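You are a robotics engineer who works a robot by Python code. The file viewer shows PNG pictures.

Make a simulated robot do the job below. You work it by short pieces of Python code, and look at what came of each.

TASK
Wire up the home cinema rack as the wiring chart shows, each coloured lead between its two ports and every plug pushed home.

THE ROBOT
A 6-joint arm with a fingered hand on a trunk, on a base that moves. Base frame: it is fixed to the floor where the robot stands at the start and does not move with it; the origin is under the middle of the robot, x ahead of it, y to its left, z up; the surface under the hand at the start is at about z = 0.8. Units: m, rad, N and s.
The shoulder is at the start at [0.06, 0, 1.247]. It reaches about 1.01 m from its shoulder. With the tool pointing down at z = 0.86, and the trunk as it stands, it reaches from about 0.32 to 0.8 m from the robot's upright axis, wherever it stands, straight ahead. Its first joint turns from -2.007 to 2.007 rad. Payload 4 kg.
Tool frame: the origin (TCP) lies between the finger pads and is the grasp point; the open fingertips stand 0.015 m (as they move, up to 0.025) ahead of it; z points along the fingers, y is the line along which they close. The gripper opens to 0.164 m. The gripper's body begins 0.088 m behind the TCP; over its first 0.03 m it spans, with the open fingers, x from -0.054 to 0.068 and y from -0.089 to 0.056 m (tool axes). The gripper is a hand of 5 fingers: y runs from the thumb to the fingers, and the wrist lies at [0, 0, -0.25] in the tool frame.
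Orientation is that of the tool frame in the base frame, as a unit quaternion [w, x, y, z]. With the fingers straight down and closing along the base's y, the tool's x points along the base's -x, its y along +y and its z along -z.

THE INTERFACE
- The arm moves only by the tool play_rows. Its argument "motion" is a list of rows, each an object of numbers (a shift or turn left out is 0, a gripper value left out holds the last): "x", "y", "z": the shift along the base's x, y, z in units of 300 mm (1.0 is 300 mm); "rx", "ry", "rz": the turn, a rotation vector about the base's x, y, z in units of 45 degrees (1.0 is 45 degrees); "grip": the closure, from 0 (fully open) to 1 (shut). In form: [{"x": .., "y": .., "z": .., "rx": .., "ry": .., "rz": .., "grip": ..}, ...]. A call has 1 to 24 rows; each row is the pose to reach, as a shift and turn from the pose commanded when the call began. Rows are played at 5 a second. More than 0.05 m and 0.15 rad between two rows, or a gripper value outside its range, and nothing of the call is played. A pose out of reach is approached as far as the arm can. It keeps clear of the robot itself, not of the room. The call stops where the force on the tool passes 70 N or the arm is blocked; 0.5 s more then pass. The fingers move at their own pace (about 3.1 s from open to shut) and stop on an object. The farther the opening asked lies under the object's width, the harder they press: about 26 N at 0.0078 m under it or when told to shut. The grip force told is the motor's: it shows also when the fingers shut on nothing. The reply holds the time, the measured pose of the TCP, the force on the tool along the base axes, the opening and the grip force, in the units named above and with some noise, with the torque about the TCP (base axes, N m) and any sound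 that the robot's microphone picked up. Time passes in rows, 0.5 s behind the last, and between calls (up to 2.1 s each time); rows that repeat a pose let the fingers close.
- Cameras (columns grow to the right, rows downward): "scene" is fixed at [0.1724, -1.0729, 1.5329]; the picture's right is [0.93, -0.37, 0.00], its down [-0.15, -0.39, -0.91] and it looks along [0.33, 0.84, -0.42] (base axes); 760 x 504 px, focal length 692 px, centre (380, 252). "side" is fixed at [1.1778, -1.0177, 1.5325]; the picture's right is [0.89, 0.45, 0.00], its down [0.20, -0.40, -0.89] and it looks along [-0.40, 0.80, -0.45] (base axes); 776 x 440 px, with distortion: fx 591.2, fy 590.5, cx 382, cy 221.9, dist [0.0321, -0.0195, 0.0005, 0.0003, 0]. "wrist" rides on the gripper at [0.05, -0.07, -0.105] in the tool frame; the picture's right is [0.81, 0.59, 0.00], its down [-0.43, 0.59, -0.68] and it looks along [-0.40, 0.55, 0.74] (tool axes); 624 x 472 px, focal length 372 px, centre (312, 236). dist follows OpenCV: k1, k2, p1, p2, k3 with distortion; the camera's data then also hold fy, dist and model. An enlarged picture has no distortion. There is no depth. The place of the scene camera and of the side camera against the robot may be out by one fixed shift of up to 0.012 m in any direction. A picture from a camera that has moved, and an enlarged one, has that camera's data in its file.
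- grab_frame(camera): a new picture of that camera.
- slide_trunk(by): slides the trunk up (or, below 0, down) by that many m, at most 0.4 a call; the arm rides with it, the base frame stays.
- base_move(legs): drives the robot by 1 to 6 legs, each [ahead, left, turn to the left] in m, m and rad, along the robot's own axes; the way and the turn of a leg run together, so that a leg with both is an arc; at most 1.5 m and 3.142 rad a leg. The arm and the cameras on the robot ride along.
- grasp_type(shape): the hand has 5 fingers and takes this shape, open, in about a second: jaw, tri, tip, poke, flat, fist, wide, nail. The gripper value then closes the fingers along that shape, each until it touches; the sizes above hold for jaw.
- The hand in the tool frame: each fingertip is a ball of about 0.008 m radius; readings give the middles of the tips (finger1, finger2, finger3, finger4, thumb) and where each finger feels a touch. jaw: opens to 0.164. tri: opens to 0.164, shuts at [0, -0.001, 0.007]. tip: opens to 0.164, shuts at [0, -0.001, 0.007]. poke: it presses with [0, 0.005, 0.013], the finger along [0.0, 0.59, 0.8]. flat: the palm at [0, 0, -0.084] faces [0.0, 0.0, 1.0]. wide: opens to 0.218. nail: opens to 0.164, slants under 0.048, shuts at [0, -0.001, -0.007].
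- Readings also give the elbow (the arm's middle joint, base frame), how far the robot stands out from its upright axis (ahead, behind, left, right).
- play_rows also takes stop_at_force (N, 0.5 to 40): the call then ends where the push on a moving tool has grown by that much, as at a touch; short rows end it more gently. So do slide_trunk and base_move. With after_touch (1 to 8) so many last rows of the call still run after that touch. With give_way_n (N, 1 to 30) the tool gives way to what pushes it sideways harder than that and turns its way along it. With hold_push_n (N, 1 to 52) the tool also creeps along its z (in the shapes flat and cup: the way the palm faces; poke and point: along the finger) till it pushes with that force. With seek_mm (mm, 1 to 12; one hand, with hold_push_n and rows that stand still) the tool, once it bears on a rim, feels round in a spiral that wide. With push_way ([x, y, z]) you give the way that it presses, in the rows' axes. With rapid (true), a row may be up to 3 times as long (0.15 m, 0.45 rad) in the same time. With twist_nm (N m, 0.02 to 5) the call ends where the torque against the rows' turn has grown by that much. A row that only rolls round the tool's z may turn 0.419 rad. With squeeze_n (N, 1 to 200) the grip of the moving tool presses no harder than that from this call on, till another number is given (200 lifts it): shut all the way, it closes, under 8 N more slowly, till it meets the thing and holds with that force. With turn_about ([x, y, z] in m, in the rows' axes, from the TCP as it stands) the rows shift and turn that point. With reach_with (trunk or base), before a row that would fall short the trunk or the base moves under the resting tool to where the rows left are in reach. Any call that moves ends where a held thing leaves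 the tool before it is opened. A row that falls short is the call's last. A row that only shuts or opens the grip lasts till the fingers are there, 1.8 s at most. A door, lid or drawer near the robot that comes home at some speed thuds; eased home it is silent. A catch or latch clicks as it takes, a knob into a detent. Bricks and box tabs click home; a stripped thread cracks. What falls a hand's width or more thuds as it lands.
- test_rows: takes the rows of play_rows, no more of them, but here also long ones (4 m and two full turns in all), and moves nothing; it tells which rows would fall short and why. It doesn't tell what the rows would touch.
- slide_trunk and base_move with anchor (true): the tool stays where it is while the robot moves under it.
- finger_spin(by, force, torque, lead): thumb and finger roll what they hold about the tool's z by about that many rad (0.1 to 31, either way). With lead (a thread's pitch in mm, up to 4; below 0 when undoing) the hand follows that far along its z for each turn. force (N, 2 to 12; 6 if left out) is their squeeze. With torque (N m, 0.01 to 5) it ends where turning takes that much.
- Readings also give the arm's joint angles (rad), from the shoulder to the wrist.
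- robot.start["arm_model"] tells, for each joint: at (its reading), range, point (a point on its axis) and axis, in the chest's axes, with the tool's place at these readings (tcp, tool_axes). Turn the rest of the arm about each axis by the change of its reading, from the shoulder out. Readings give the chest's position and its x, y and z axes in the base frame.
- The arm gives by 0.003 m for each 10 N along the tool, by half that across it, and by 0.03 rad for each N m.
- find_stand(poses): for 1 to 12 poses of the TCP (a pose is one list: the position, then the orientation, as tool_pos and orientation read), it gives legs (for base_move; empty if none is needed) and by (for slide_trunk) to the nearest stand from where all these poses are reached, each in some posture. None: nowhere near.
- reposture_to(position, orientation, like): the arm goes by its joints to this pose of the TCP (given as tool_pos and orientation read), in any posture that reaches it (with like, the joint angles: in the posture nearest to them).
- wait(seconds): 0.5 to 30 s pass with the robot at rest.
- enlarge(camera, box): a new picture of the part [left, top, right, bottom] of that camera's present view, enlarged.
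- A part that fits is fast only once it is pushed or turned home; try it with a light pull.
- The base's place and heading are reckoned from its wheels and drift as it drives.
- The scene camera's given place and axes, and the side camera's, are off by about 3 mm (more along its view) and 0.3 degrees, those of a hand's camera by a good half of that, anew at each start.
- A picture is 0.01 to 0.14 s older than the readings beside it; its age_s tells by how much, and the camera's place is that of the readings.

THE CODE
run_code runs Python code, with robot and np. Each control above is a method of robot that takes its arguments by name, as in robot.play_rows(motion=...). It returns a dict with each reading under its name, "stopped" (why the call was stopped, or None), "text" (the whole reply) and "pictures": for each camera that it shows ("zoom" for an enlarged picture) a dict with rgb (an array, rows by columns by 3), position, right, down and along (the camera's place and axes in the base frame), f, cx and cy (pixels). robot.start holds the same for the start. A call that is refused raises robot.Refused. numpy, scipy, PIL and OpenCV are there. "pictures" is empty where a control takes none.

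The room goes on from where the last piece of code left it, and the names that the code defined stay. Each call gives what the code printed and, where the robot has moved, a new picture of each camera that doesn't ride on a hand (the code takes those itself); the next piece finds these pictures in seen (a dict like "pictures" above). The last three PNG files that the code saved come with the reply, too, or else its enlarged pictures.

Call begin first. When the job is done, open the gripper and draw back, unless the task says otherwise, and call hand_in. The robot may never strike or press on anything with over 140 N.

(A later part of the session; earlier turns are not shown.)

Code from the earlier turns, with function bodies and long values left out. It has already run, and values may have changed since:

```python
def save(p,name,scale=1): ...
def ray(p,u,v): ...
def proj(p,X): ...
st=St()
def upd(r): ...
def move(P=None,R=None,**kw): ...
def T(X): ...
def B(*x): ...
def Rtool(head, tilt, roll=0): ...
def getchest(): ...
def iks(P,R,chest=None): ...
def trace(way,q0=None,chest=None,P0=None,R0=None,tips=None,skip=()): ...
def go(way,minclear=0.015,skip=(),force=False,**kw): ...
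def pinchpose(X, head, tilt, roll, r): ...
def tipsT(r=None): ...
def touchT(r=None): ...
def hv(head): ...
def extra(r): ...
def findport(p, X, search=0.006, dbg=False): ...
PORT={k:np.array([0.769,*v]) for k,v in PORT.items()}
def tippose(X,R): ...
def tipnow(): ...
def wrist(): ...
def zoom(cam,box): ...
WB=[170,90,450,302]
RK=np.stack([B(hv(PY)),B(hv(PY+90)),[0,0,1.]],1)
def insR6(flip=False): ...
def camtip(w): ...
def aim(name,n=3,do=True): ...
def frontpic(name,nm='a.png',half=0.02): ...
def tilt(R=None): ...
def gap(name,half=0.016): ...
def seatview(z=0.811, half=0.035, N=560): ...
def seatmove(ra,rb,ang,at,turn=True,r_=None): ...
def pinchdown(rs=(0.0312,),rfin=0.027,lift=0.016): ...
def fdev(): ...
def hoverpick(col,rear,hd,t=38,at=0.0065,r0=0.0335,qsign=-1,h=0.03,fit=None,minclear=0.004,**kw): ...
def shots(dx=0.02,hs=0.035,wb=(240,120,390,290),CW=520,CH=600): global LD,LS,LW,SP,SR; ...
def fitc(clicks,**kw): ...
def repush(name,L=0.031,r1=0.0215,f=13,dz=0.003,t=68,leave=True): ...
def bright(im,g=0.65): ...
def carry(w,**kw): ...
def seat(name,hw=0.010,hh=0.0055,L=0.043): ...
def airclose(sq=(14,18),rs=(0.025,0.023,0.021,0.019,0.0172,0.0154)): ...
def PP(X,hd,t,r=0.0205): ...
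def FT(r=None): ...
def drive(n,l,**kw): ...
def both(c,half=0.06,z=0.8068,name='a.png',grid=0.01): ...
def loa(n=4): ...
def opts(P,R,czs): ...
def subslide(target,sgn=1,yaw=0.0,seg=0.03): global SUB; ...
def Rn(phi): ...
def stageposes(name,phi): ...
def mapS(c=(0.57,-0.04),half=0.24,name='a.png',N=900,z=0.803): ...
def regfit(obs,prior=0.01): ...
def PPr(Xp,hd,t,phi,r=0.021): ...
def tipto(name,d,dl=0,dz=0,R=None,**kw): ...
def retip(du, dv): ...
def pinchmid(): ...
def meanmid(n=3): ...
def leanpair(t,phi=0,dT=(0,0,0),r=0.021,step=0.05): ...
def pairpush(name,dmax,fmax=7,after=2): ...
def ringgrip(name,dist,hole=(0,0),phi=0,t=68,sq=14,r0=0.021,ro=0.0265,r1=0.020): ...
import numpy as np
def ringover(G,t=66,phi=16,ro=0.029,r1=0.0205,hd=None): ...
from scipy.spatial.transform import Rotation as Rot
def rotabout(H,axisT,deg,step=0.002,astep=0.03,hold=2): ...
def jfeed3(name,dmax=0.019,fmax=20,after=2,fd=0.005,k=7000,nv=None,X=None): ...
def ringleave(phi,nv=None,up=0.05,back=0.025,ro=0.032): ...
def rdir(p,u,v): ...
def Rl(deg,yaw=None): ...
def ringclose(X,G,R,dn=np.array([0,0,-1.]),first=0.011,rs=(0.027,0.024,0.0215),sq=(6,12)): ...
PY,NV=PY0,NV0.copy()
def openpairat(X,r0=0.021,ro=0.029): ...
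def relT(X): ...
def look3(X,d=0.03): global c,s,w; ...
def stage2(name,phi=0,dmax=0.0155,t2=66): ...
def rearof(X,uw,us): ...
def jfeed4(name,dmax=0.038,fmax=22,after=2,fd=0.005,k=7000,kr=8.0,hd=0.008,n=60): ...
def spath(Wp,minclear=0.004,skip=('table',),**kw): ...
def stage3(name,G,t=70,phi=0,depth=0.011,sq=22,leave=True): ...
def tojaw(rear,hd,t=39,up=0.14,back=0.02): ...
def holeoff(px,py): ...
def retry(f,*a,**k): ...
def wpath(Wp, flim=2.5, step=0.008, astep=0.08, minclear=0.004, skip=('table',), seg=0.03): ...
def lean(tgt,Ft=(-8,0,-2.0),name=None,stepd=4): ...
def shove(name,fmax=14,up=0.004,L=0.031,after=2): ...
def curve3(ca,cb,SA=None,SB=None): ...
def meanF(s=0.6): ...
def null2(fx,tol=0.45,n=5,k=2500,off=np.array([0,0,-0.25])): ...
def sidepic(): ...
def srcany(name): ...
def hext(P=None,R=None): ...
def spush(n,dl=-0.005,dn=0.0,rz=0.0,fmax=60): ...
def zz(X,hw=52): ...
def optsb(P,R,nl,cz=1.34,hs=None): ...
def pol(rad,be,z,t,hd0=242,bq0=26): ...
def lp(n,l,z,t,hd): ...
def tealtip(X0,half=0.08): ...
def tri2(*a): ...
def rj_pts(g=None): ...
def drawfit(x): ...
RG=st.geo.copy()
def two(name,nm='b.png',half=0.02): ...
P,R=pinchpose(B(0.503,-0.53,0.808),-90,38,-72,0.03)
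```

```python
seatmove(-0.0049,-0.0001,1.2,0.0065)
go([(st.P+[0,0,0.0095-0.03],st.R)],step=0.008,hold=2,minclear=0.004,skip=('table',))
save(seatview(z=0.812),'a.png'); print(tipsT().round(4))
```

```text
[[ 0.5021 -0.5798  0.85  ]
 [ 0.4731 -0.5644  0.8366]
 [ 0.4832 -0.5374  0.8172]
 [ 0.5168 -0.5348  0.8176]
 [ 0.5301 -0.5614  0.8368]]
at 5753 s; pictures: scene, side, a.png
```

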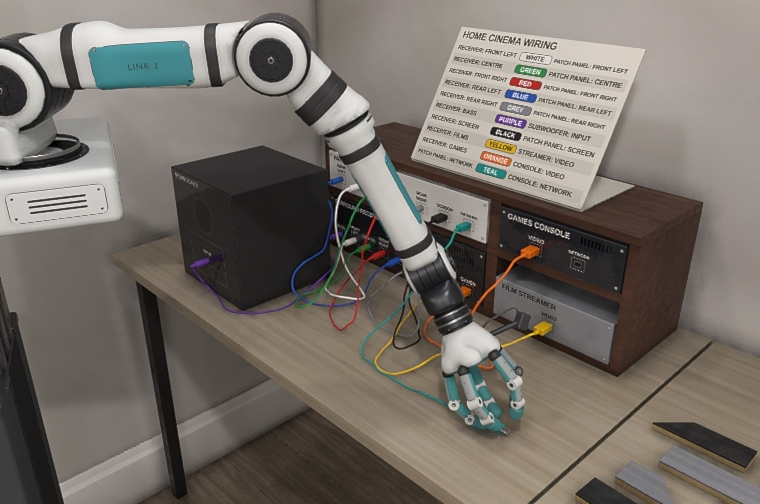

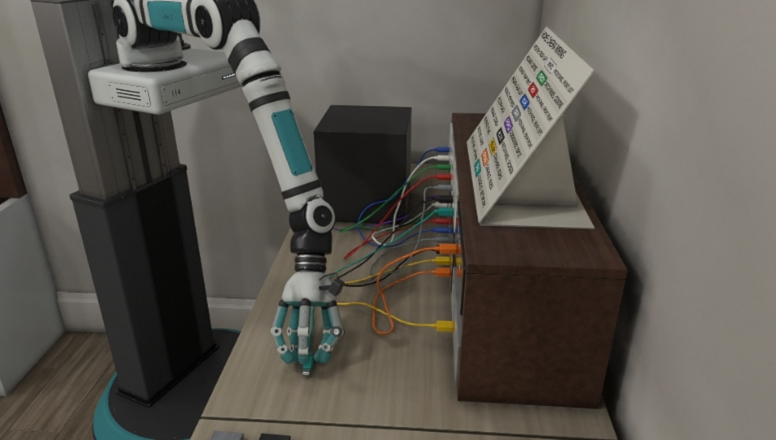

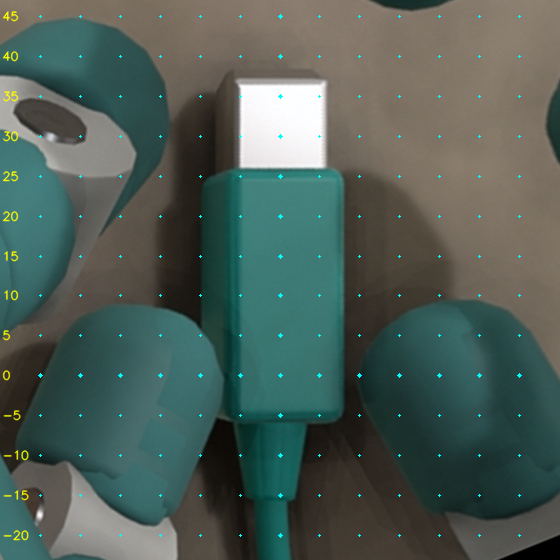

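```python
seatmove(-0.0058,-0.0008,0.0,0.0068)
pinchdown(rs=(0.0265,),rfin=0.0220)
save(bright(zoom('wrist',WB)['rgb'],0.75),'a.png')
airclose(rs=(0.0205,0.019,0.0175,0.016,0.0145,0.013))
```

```text
down [0.807 0.808] {}
lift {2: [0.4937, -0.5554, 0.8267], 3: [0.4938, -0.5471, 0.8203], 4: [0.5094, -0.5445, 0.818]}
squeeze mode at 0.0205 0.0316 12.2
14 0.0306 14.2 [3, 4, 5] [[9.3, -3.0, -0.5], [6.8, 9.2, 0.6], [-4.6, 14.7, 2.4], [-12.8, -8.8, 2.1], [0.3, -13.8, 1.6]] []
18 0.0312 18.3 [3, 4] [[7.2, -2.6, -2.2], [6.8, 9.2, 0.6], [-4.8, 14.2, 1.8], [-13.1, -10.4, 2.9], [-0.3, -12.7, 0.0]] []
0.0312 18.4 [3, 4] [[7.2, -2.6, -2.2], [6.8, 9.2, 0.6], [-4.8, 14.2, 1.8], [-13.1, -10.4, 2.9], [-0.3, -12.7, 0.0]]
at 5767 s; pictures: scene, side, a.png, b.png
```

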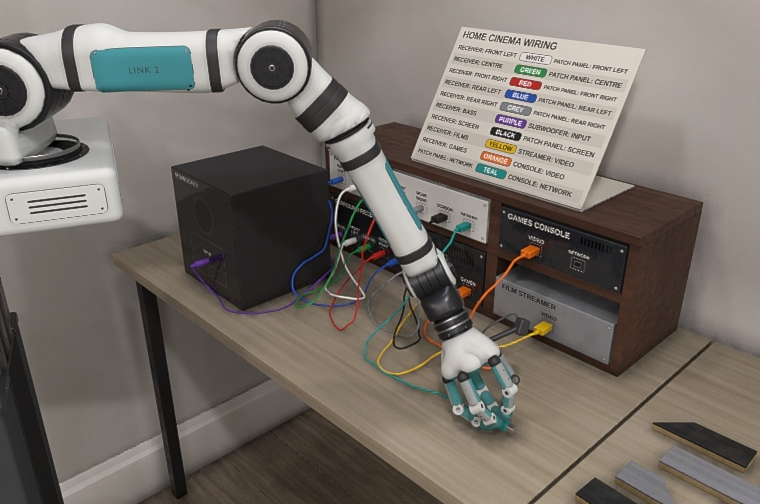

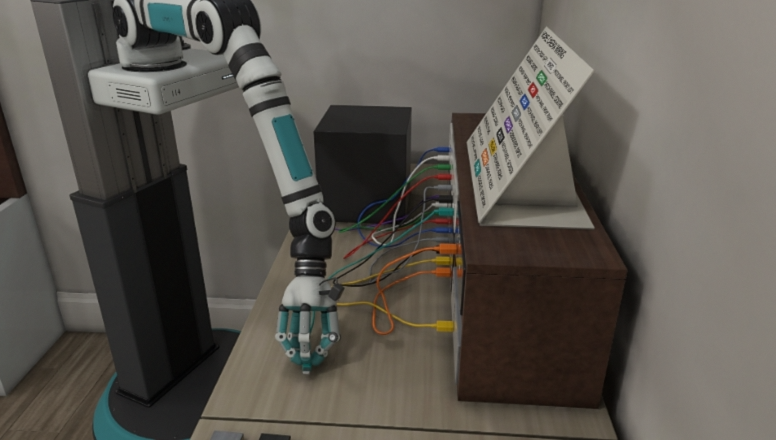

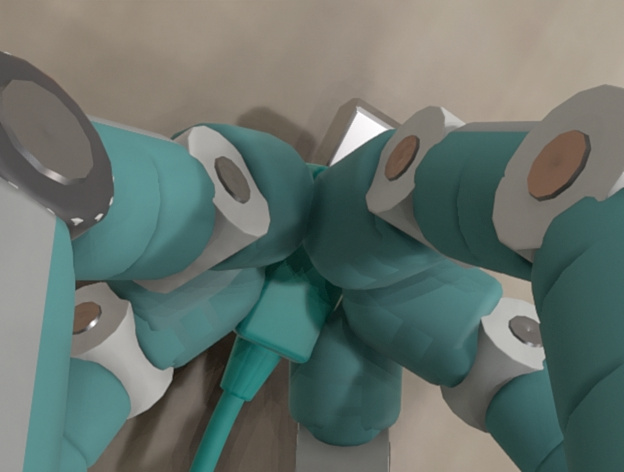

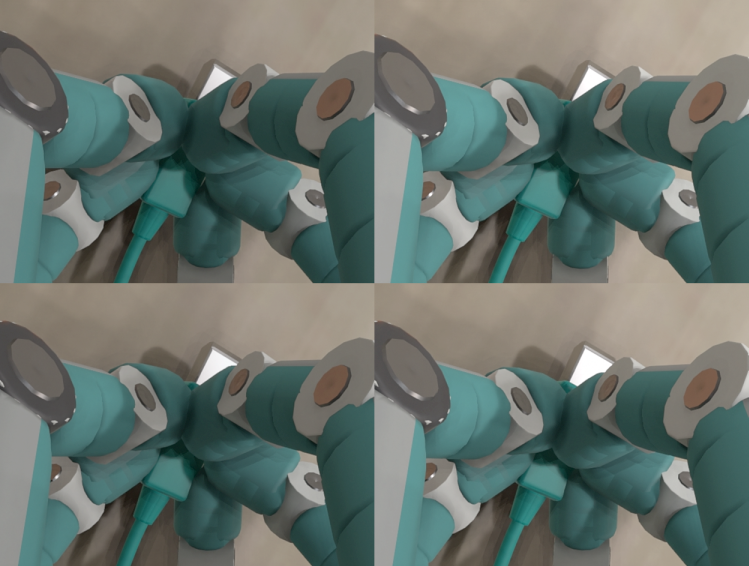

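```python
carry([(st.P+[0,0,0.04],st.R),PP((0.53,-0.53,0.90),-50,48,0.0175),PP((0.57,-0.52,0.96),-15,55,0.0175),PP((0.60,-0.51,0.99),0,55,0.0175)])
print(touchT(),st.r['opening'],st.r['grip_force'],FT().round(1),np.round(st.r['joint angles'],2))
shots(wb=(240,110,390,280))
```

```text
{3: [0.5978, -0.5188, 0.9973], 4: [0.5981, -0.5022, 0.9957]} 0.031 18.0 [0.4 0.2 0.3] [ 0.58  1.12  0.    1.42 -1.48 -0.74  2.65]
at 5775 s; pictures: scene, side, a.png
```

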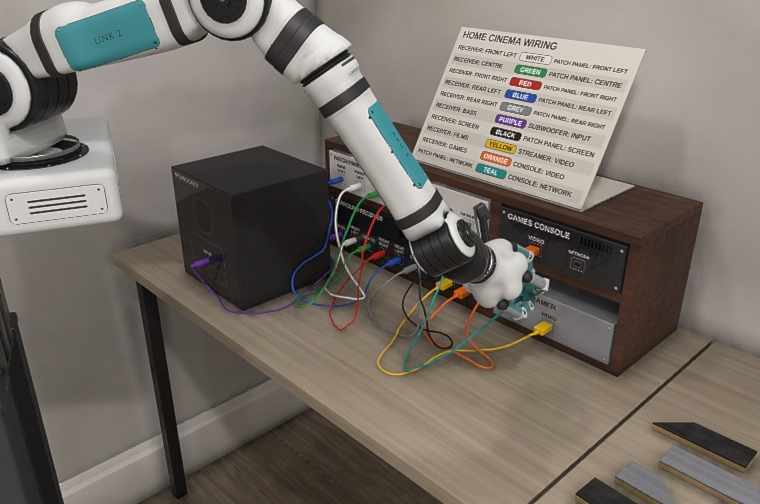

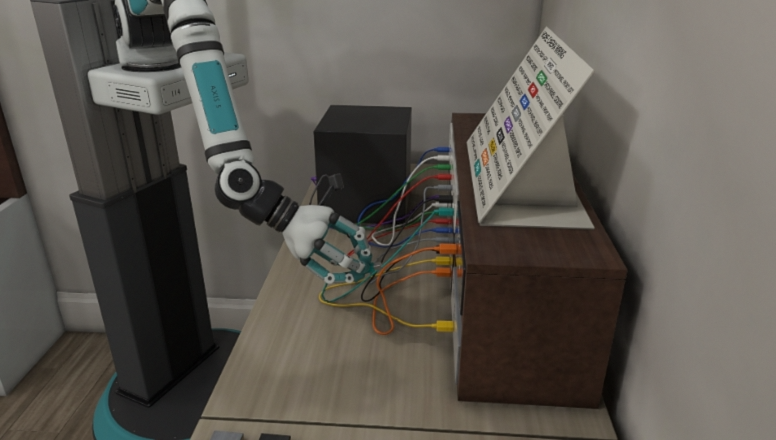

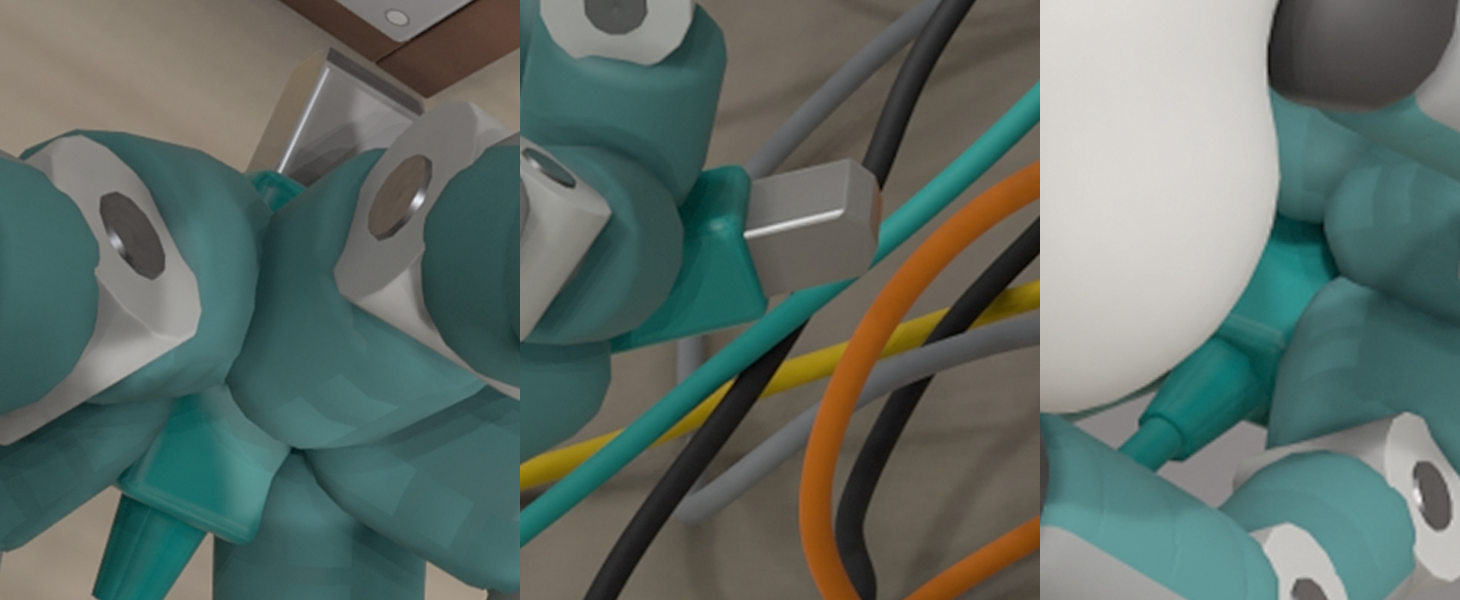

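```python
x=fitc({'w':{'tTL':(329,62),'bTL-tTL':(279,170),'tTL-tTR':(410,116),'bBL-tBL':(249,165),'rTL':(123,484),'rTR':(252,541)},
        'd':{'bTR':(745,235),'tTR':(844,211),'tTL':(850,159),'bBR':(765,295),'bTL-tTL':(757,180),'fBR':(767,316),'fBR-rBR':(630,348)},
        's':{'e':(1161,437)}},geo=RG,ptsf=rj_pts,free=False); drawfit(x); print('ins tilt',tilt(insR6()))
R=insR6(); X=PORT['cNET']
for d in (0.014,0.0,-0.004,-0.0127):
    P,_=tippose(X-hv(PY)*d,R); print(d,trace([(tippose(X-hv(PY)*0.07,R)[0],R),(P,R)]))
```

```text
tip T [ 0.6332 -0.5077  1.0031] tool [ 0.0142 -0.007   0.0262] ypr [  1.9 -16.4  -0.9] sd [0.46 0.19 0.69] [1.  0.8 0.5]
geo [11.5  7.9 12.7 14.4 11.9 31.4 10.2] camshift [-1.  -0.2 -0.1 -0.7] res 1.3 0.46
ins tilt 38.58835755492392
0.014 {'q': array([ 0.37,  1.3 ,  0.  ,  0.88, -2.3 , -0.59,  3.68]), 'margin': -0.68, 'maxstep': 0.21, 'err': 0.0, 'clear': {'rack': (0.016, 'knuckle'), 'chart': (0.034, 'knuckle'), 'pl_cVID': (0.047, 'knuckle')}}
0.0 {'q': array([ 0.36,  1.35,  0.  ,  0.79, -2.35, -0.61,  3.75]), 'margin': -0.75, 'maxstep': 0.21, 'err': 0.0, 'clear': {'rack': (0.002, 'knuckle'), 'chart': (0.022, 'knuckle'), 'pl_cVID': (0.046, 'knuckle')}}
-0.004 {'q': array([ 0.35,  1.36,  0.  ,  0.76, -2.37, -0.62,  3.77]), 'margin': -0.77, 'maxstep': 0.21, 'err': 0.0, 'clear': {'rack': (-0.002, 'knuckle'), 'chart': (0.019, 'knuckle'), 'pl_cVID': (0.046, 'knuckle')}}
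-0.0127 {'q': array([ 0.34,  1.39,  0.  ,  0.7 , -2.4 , -0.64,  3.82]), 'margin': -0.81, 'maxstep': 0.21, 'err': 0.0, 'clear': {'rack': (-0.01, 'knuckle'), 'chart': (0.011, 'cam'), 'pl_cVID': (0.045, 'knuckle')}}
at 5775 s; pictures: a.png
```

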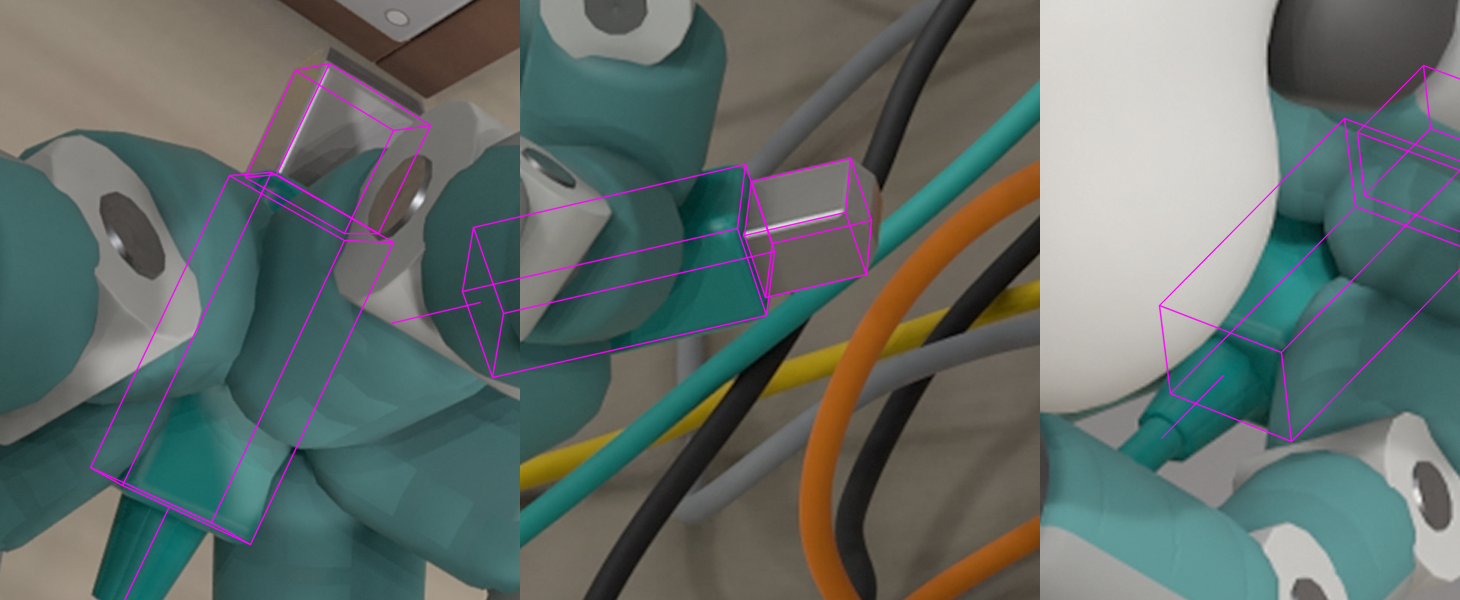

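```python
c0=getchest()
for cz in (1.15,1.25,1.34,1.44):
    o=[]
    for t in (42,46,50,55,60,76):
        row=[]
        for dn in (-0.05,-0.02):
            P,R=PP((X[0]+dn,X[1],X[2]+0.003),0,t,0.0175); ch=(np.r_[c0[0][:2],cz],c0[1])
            s=[(m,q) for m,q in iks(P,R,ch) if q[5]<0]
            row.append(max([m for m,q in s]) if s else None)
        o.append((t,row))
    print(cz,o)
```

```text
1.15 [(42, [0.48, 0.42]), (46, [0.37, 0.47]), (50, [0.21, 0.32]), (55, [0.02, 0.12]), (60, [-0.11, -0.08]), (76, [0.32, 0.27])]
1.25 [(42, [0.35, 0.47]), (46, [0.18, 0.3]), (50, [0.01, 0.13]), (55, [-0.08, -0.08]), (60, [0.09, -0.01]), (76, [0.44, 0.39])]
1.34 [(42, [0.23, 0.38]), (46, [0.04, 0.2]), (50, [-0.13, 0.01]), (55, [0.04, -0.08]), (60, [0.2, 0.09]), (76, [0.47, 0.43])]
1.44 [(42, [0.19, 0.31]), (46, [0.0, 0.24]), (50, [-0.11, 0.04]), (55, [0.08, -0.11]), (60, [0.22, 0.06]), (76, [0.45, 0.31])]
at 5775 s; pictures: none, as the robot has not moved
```

```python
for nl in ((0.0,-0.2),(0.02,-0.24)):
    ch=(B(nl[0],nl[1],1.342),c0[1])
    print(nl,[(t,[(m,q.round(2).tolist()) for m,q in iks(*PP((X[0]-0.03,X[1],X[2]),0,t,0.0175),ch) if q[5]<0 and m>0]) for t in (44,56,76)])
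    print([(m,q.round(2).tolist()) for m,q in iks(st.P,st.R,ch) if q[5]<0])
```

```text
(0.0, -0.2) [(44, [(0.16, [0.12, 1.03, 0.0, 1.49, -1.35, -0.35, 2.84])]), (56, [(0.65, [0.15, 1.06, 0.0, 1.57, -0.87, -0.58, 2.35])]), (76, [(0.38, [0.19, 1.21, 0.0, 1.57, -0.66, -1.03, 2.11])])]
[(0.6, [0.31, 0.91, 0.0, 1.96, -0.86, -0.77, 2.13])]
(0.02, -0.24) [(44, [(0.41, [0.07, 0.96, 0.0, 1.64, -1.07, -0.35, 2.59])]), (56, [(0.78, [0.11, 1.0, 0.0, 1.71, -0.72, -0.62, 2.22])]), (76, [(0.32, [0.15, 1.16, 0.0, 1.71, -0.58, -1.1, 2.03])])]
[(0.48, [0.27, 0.87, 0.0, 2.09, -0.74, -0.82, 2.03])]
at 5775 s; pictures: none, as the robot has not moved
```

```python
drive(0.02,-0.24,anchor=True)
print(T(st.P).round(3),np.round(st.r['joint angles'],2),touchT(),fdev(),T(getchest()[0]).round(3))
w=wrist(); save(bright(w['rgb'],0.7),'a.png')
```

```text
None [] [0.0978, -0.2171, -0.019]
[ 0.601 -0.51   1.007] [ 0.27  0.87  0.    2.1  -0.75 -0.83  2.04] {3: [0.5988, -0.5182, 0.9987], 4: [0.599, -0.5016, 0.997]} 0.0008000000000000004 [ 0.02  -0.24   1.341]
at 5781 s; pictures: scene, side, a.png
```

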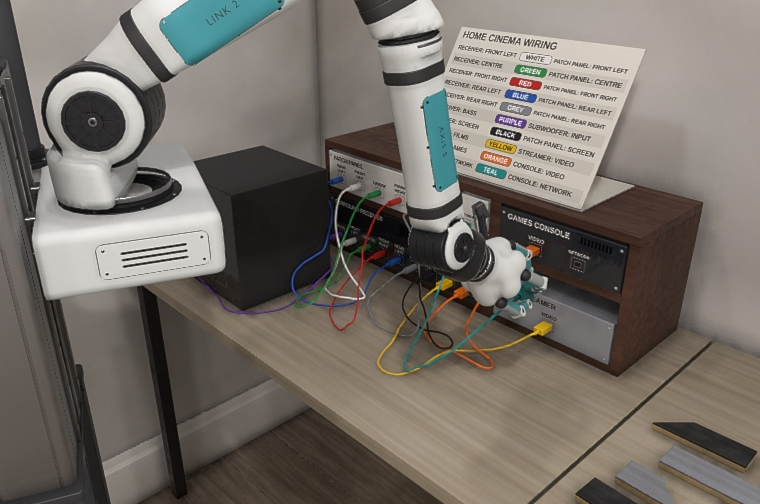

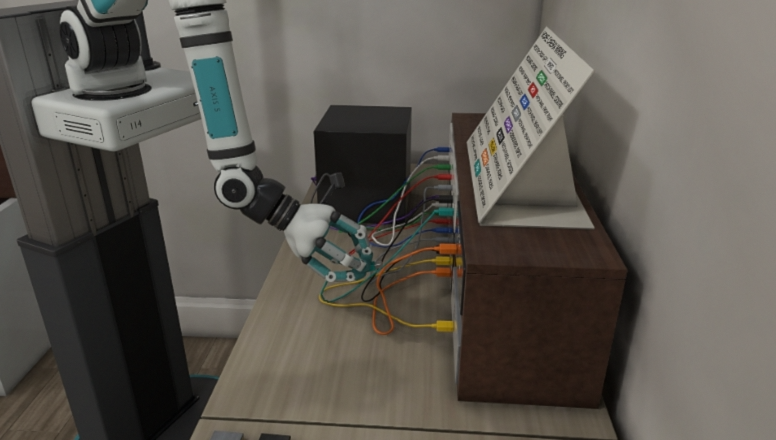

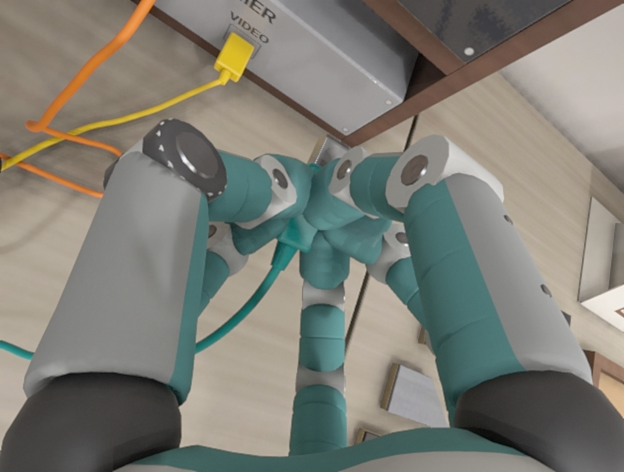

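```python
def viewnow(name,search=0.012):
    X=PORT[name]; o=[]
    for i in range(2):
        w=wrist(); u,v=proj(w,B(X)); v=max(v,76); w=zoom('wrist',[u-99,v-75,u+99,v+75]); f_=findport(w,X,search)
        d=ray(w,*f_['uv']); d=d[1] if isinstance(d,tuple) else d; o.append(np.r_[w['position'],d,f_['l']-X[1],f_['z']-X[2],f_['score'],f_['w'],f_['h']]); robot.wait(seconds=0.5)
    o=np.mean(o,0); print(name,'dl,dz',(o[6:8]*1000).round(2),'score',o[8].round(2),'size',(o[9:]*1000).round(2)); st.pv=w; return o
X=PORT['cNET']
carry([(B(X[0]-0.085,X[1]-0.005,X[2]+0.005),Rtool(0,60,-72))])
o=viewnow('cNET'); regfit([('cNET',o)],0.002); o=viewnow('cNET')
save(bright(st.pv['rgb'],0.7),'b.png'); print(touchT(),FT().round(1))
shots(wb=(240,110,390,280))
```

```text
cNET dl,dz [-0.35 -0.2 ] score 1.0 size [27.9  21.86]
shift T [-0.3  1.2  0. ] deg -0.0 res [-0. -0. -0.] ODO [-0.0002  0.0012  0.    ] 0.95
cNET dl,dz [ 0.68 -0.49] score 1.0 size [27.97 21.92]
{3: [0.684, -0.5159, 0.9873], 4: [0.6838, -0.5005, 0.985]} [ 0.1 -0.1 -0.7]
at 5786 s; pictures: scene, side, b.png, a.png
```

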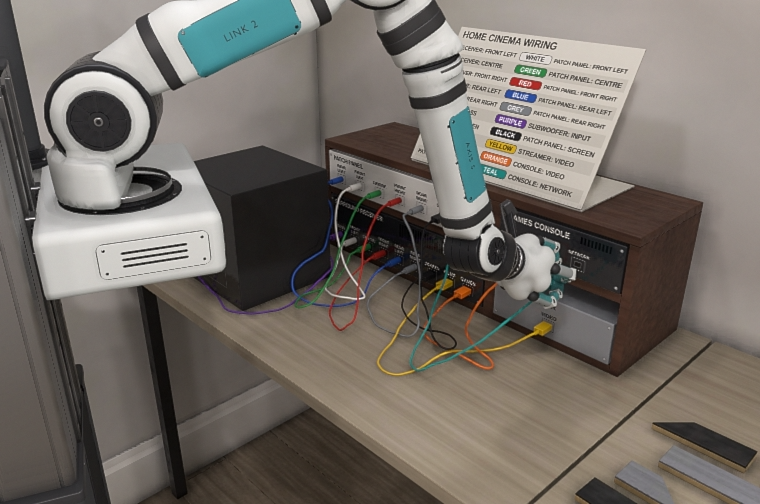

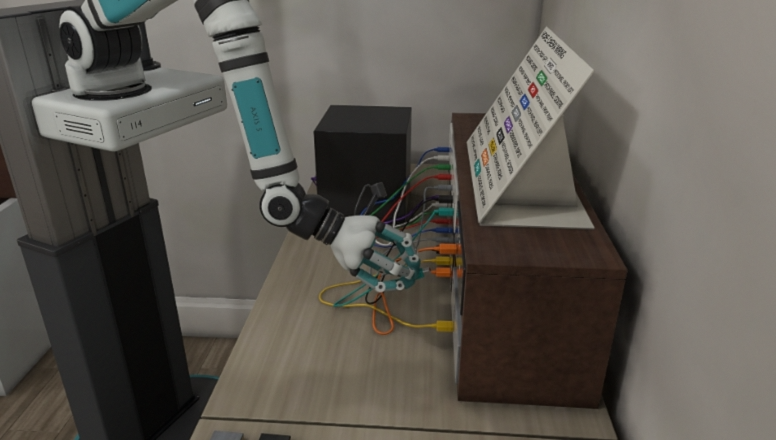

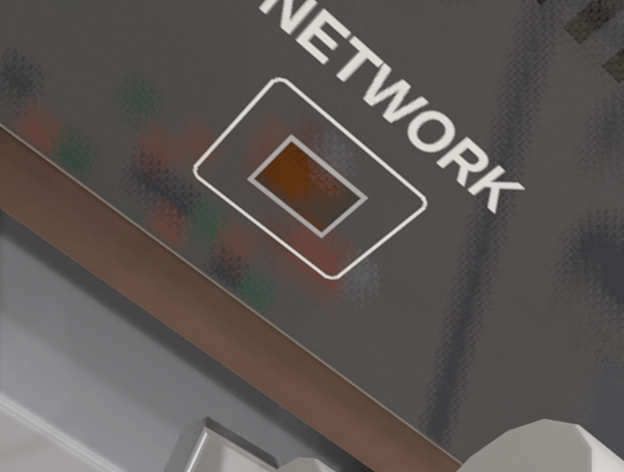

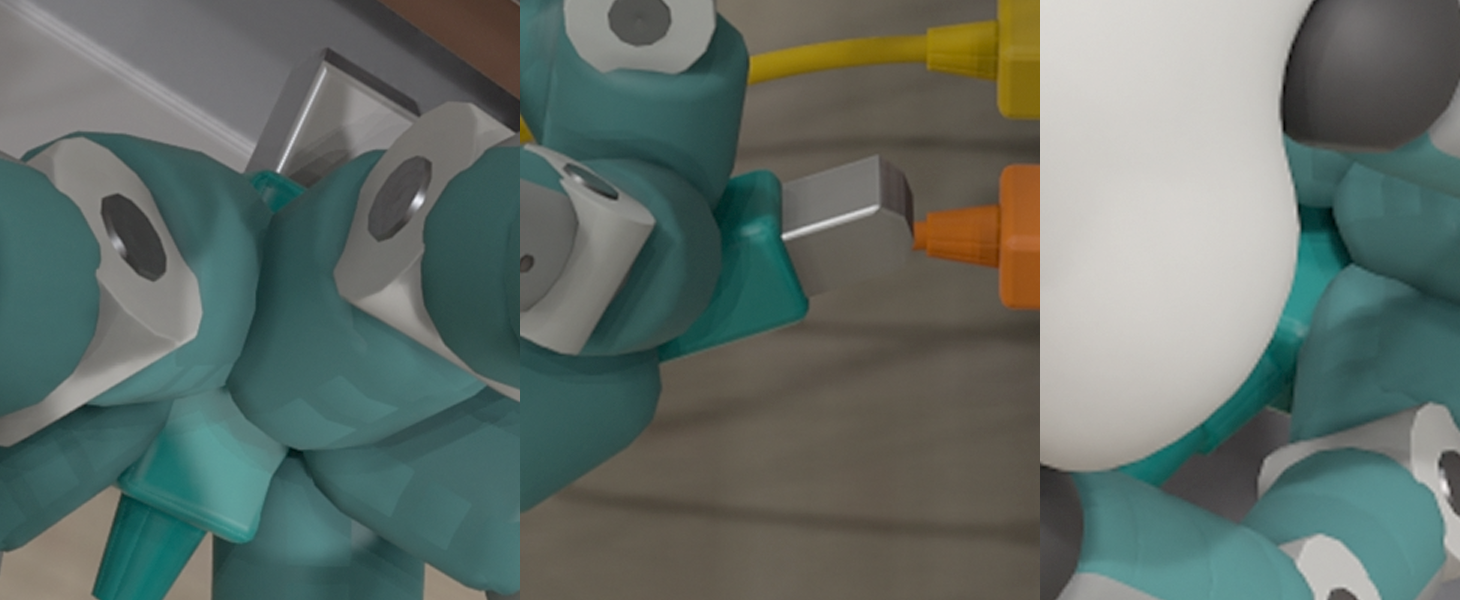

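```python
R=Rot.from_rotvec(-RK[:,1]*np.radians(7.5)).as_matrix()@insR6(); print(tilt(R))
for d in (0.014,0.0,-0.005):
    P,_=tippose(X-hv(PY)*d,R); print(d,trace([(tippose(X-hv(PY)*0.04,R)[0],R),(P,R)]))
carry([(tippose(X-hv(PY)*0.04,R)[0],R)]); go([(tippose(X-hv(PY)*0.014,R)[0],R)],step=0.008,hold=3,minclear=0.003)
print(((tipnow()-X)*1000).round(1)); m=aim('cNET',n=2,do=False); frontpic('cNET'); two('cNET'); print(touchT(),FT().round(1),fdev())
```

```text
46.08645328464427
0.014 {'q': array([ 0.09,  0.96,  0.  ,  1.71, -0.89, -0.42,  2.41]), 'margin': 0.59, 'maxstep': 0.08, 'err': 0.0, 'clear': {'rack': (0.024, 'knuckle'), 'chart': (0.044, 'knuckle'), 'pl_cVID': (0.045, 'knuckle')}}
0.0 {'q': array([ 0.08,  0.98,  0.  ,  1.66, -0.92, -0.4 ,  2.46]), 'margin': 0.55, 'maxstep': 0.08, 'err': 0.0, 'clear': {'rack': (0.01, 'knuckle'), 'chart': (0.031, 'knuckle'), 'pl_cVID': (0.042, 'knuckle')}}
-0.005 {'q': array([ 0.08,  0.98,  0.  ,  1.65, -0.93, -0.39,  2.47]), 'margin': 0.53, 'maxstep': 0.08, 'err': 0.0, 'clear': {'rack': (0.005, 'knuckle'), 'chart': (0.027, 'knuckle'), 'pl_cVID': (0.042, 'knuckle')}}
[-15.3  -1.4  -2. ]
aim dn,dl,dz [[13.3, -1.5, 1.2], [13.3, -1.5, 1.2]] score 0.45 size [28.8  23.57]
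{3: [0.7212, -0.5173, 0.9878], 4: [0.7208, -0.5015, 0.9864]} [ 0.3  0.2 -0.3] 0.0
at 5790 s; pictures: scene, side, a.png, b.png
```

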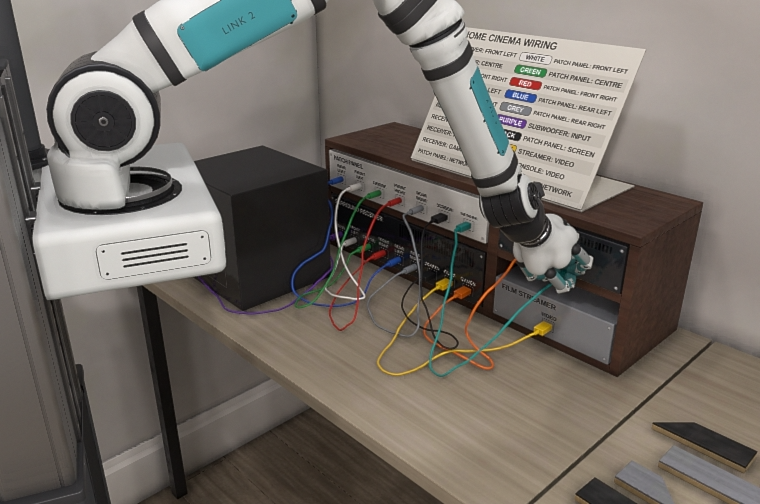

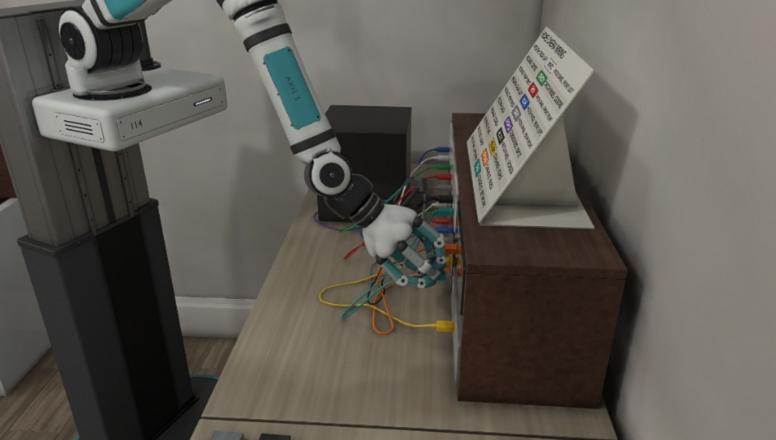

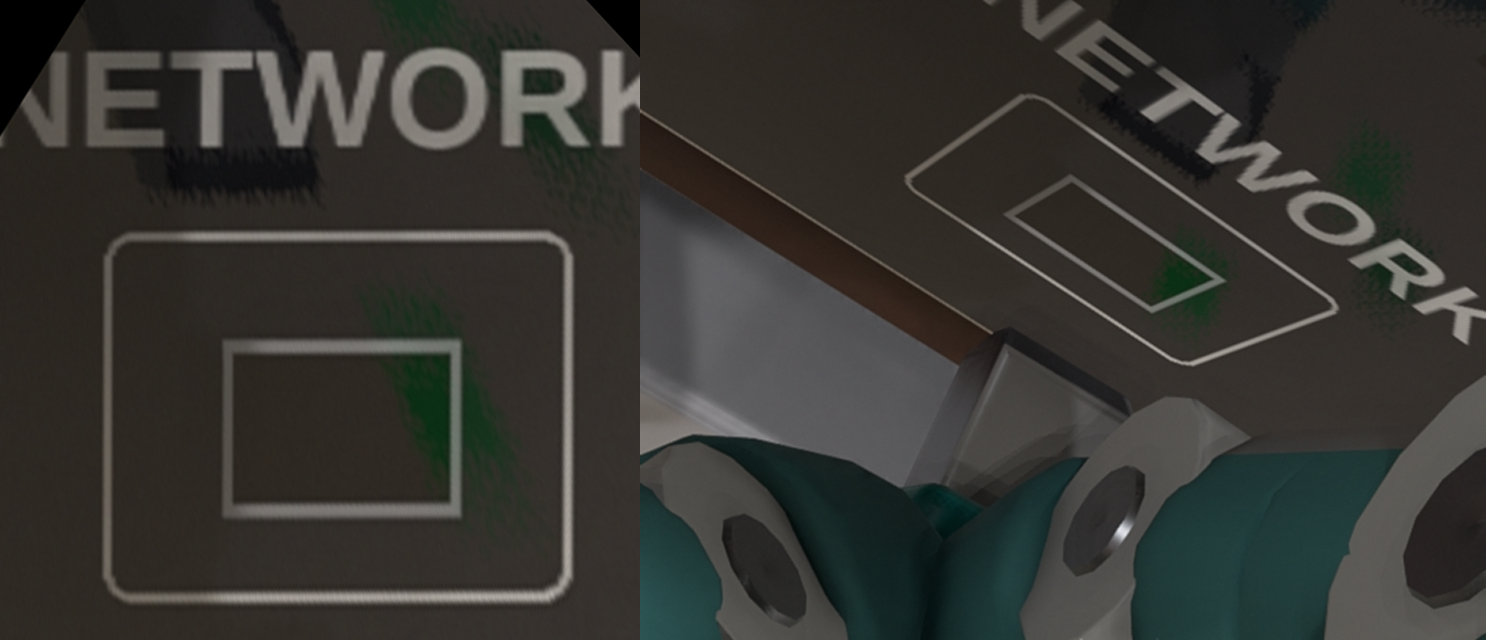

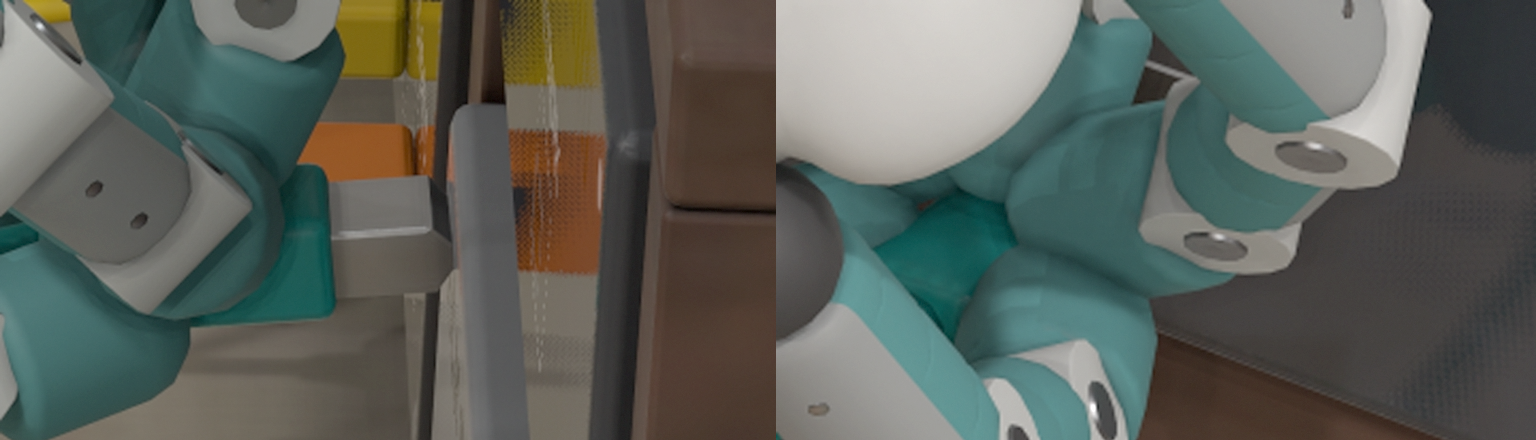

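```python
def holeoff2(px,py,s):
    Xf,half,k,w_=st.fp; Hh=np.array([Xf[0],Xf[1]+half-px/k,Xf[2]+half-py/k]); c=T(w_['position']); Hh=c+(Hh-c)/s; t=camtip(w_); d=Hh-t
    print('hole-tip',(d*1000).round(1),'hole',((Hh-Xf)*1000).round(1),'tip',((t-Xf)*1000).round(1)); return d
d=holeoff2(342,429,1.034)
e=[]
for i in range(6): upd(robot.wait(seconds=0.5)); e.append(tipnow()-X)
print((np.mean(e,0)*1000).round(1),(np.std(e,0)*1000).round(1),((T(st.P+st.R@st.tip)-X)*1000).round(1))
```

```text
hole-tip [11.  -0.  -1.1] hole [-2.3  0.3 -2.4] tip [-13.3   0.3  -1.3]
[-15.3  -1.5  -2.1] [0. 0. 0.] [-14.   -0.1   0. ]
at 5793 s; pictures: scene, side
```

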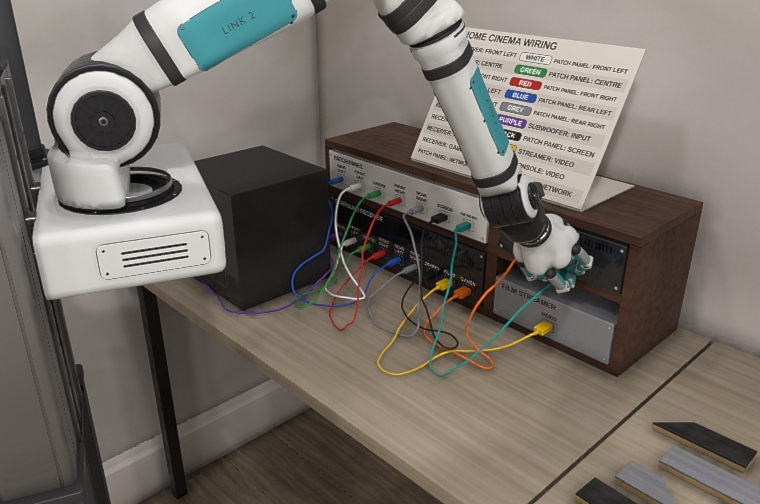

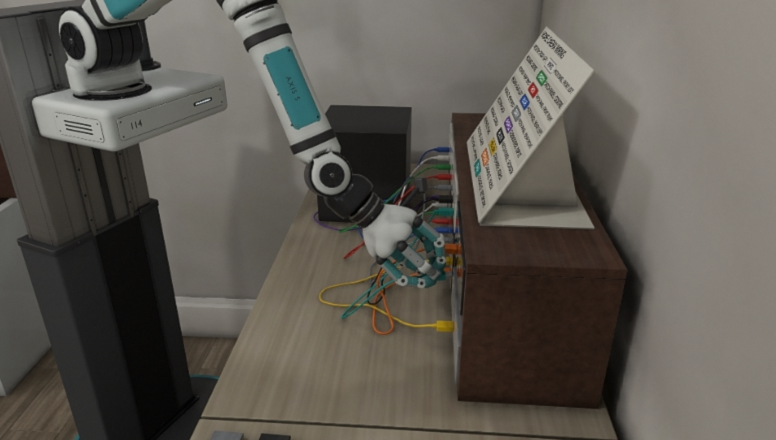

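```python
move(st.P+NV*0.007+[0,0,0.0003],step=0.003,hold=3,quiet=True); print(FT().round(1),touchT())
frontpic('cNET'); two('cNET')
```

```text
[-0.   0.1 -0.3] {3: [0.7281, -0.5187, 0.9892], 4: [0.7285, -0.5026, 0.9876]}
at 5794 s; pictures: scene, side, a.png, b.png
```

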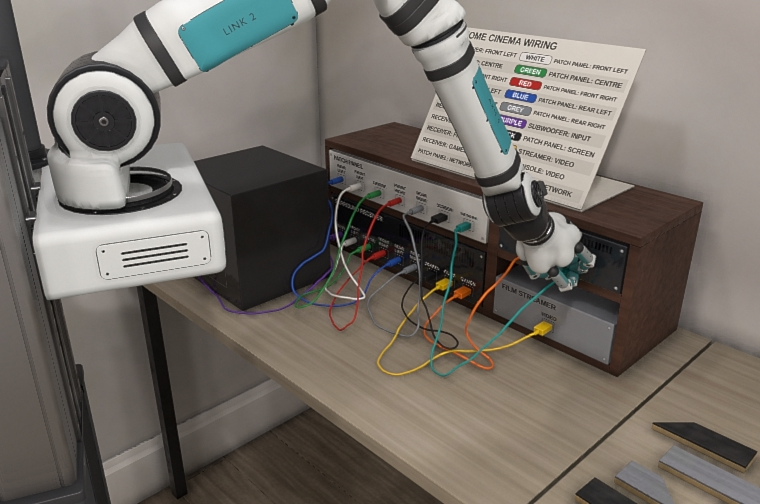

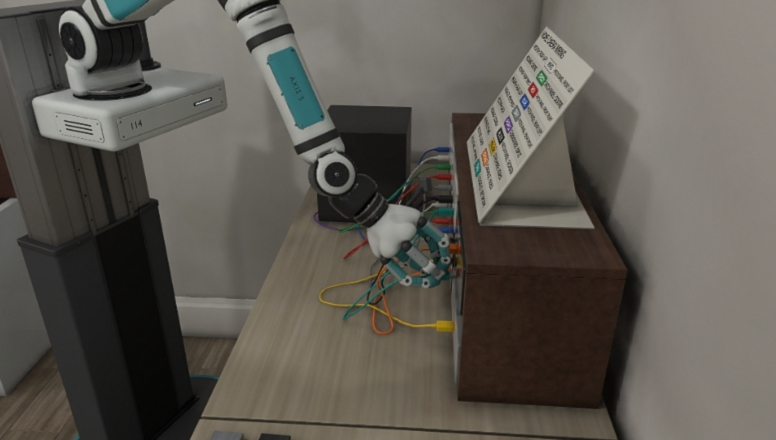

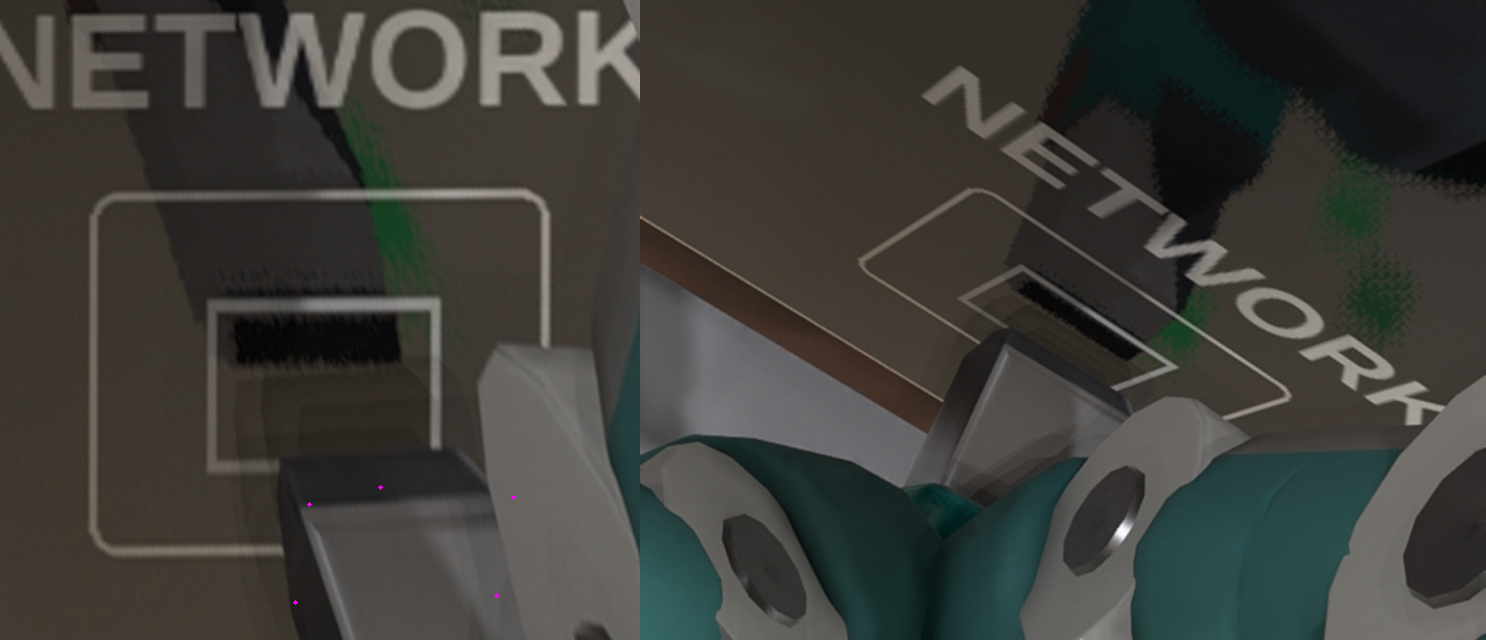

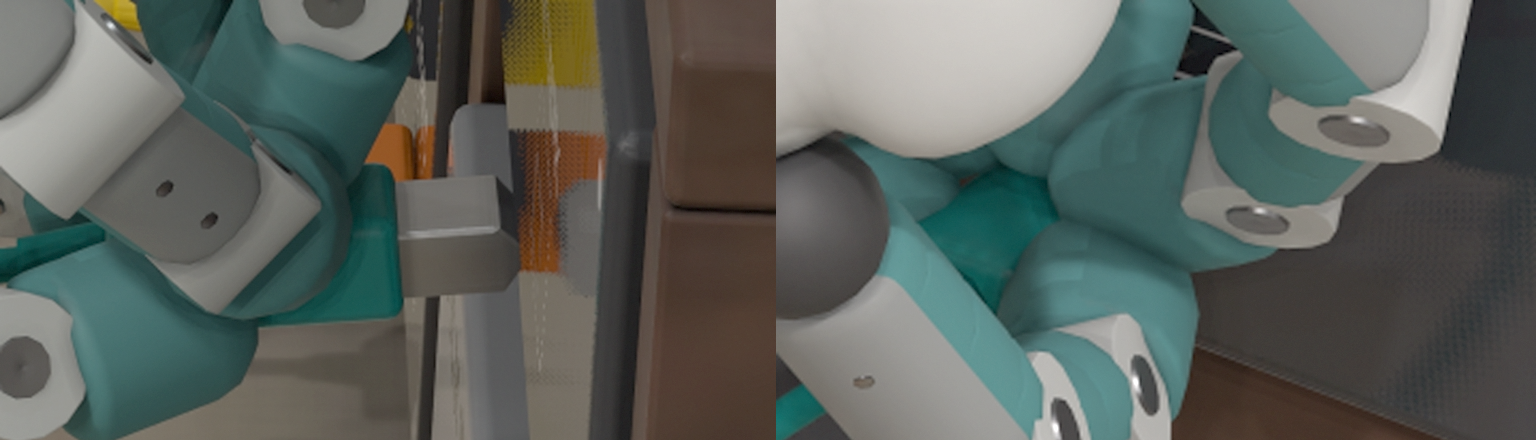

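```python
move(st.P+B(0,0.0008,0.0016),hold=3,quiet=True)
for i in range(8):
    r=move(st.P+NV*0.001,hold=2,quiet=True); F=T(r['mean force']); print(i,F.round(1),list(touchT()),extra(r),end=' | ')
    if -F[0]>2.5: break
frontpic('cNET'); two('cNET')
```

```text
0 [ 0.1  0.3 -0.1] [3, 4] [] | 1 [ 0.2 -0.1 -0. ] [3, 4] [] | 2 [-0.5 -0.  -0.2] [3, 4] [] | 3 [-0.5  0.4 -0.5] [3, 4] [] | 4 [-1.1  0.2 -0.1] [3, 4] [] | 5 [-2.5 -0.3  0.3] [3, 4] [] |
at 5800 s; pictures: scene, side, a.png, b.png
```

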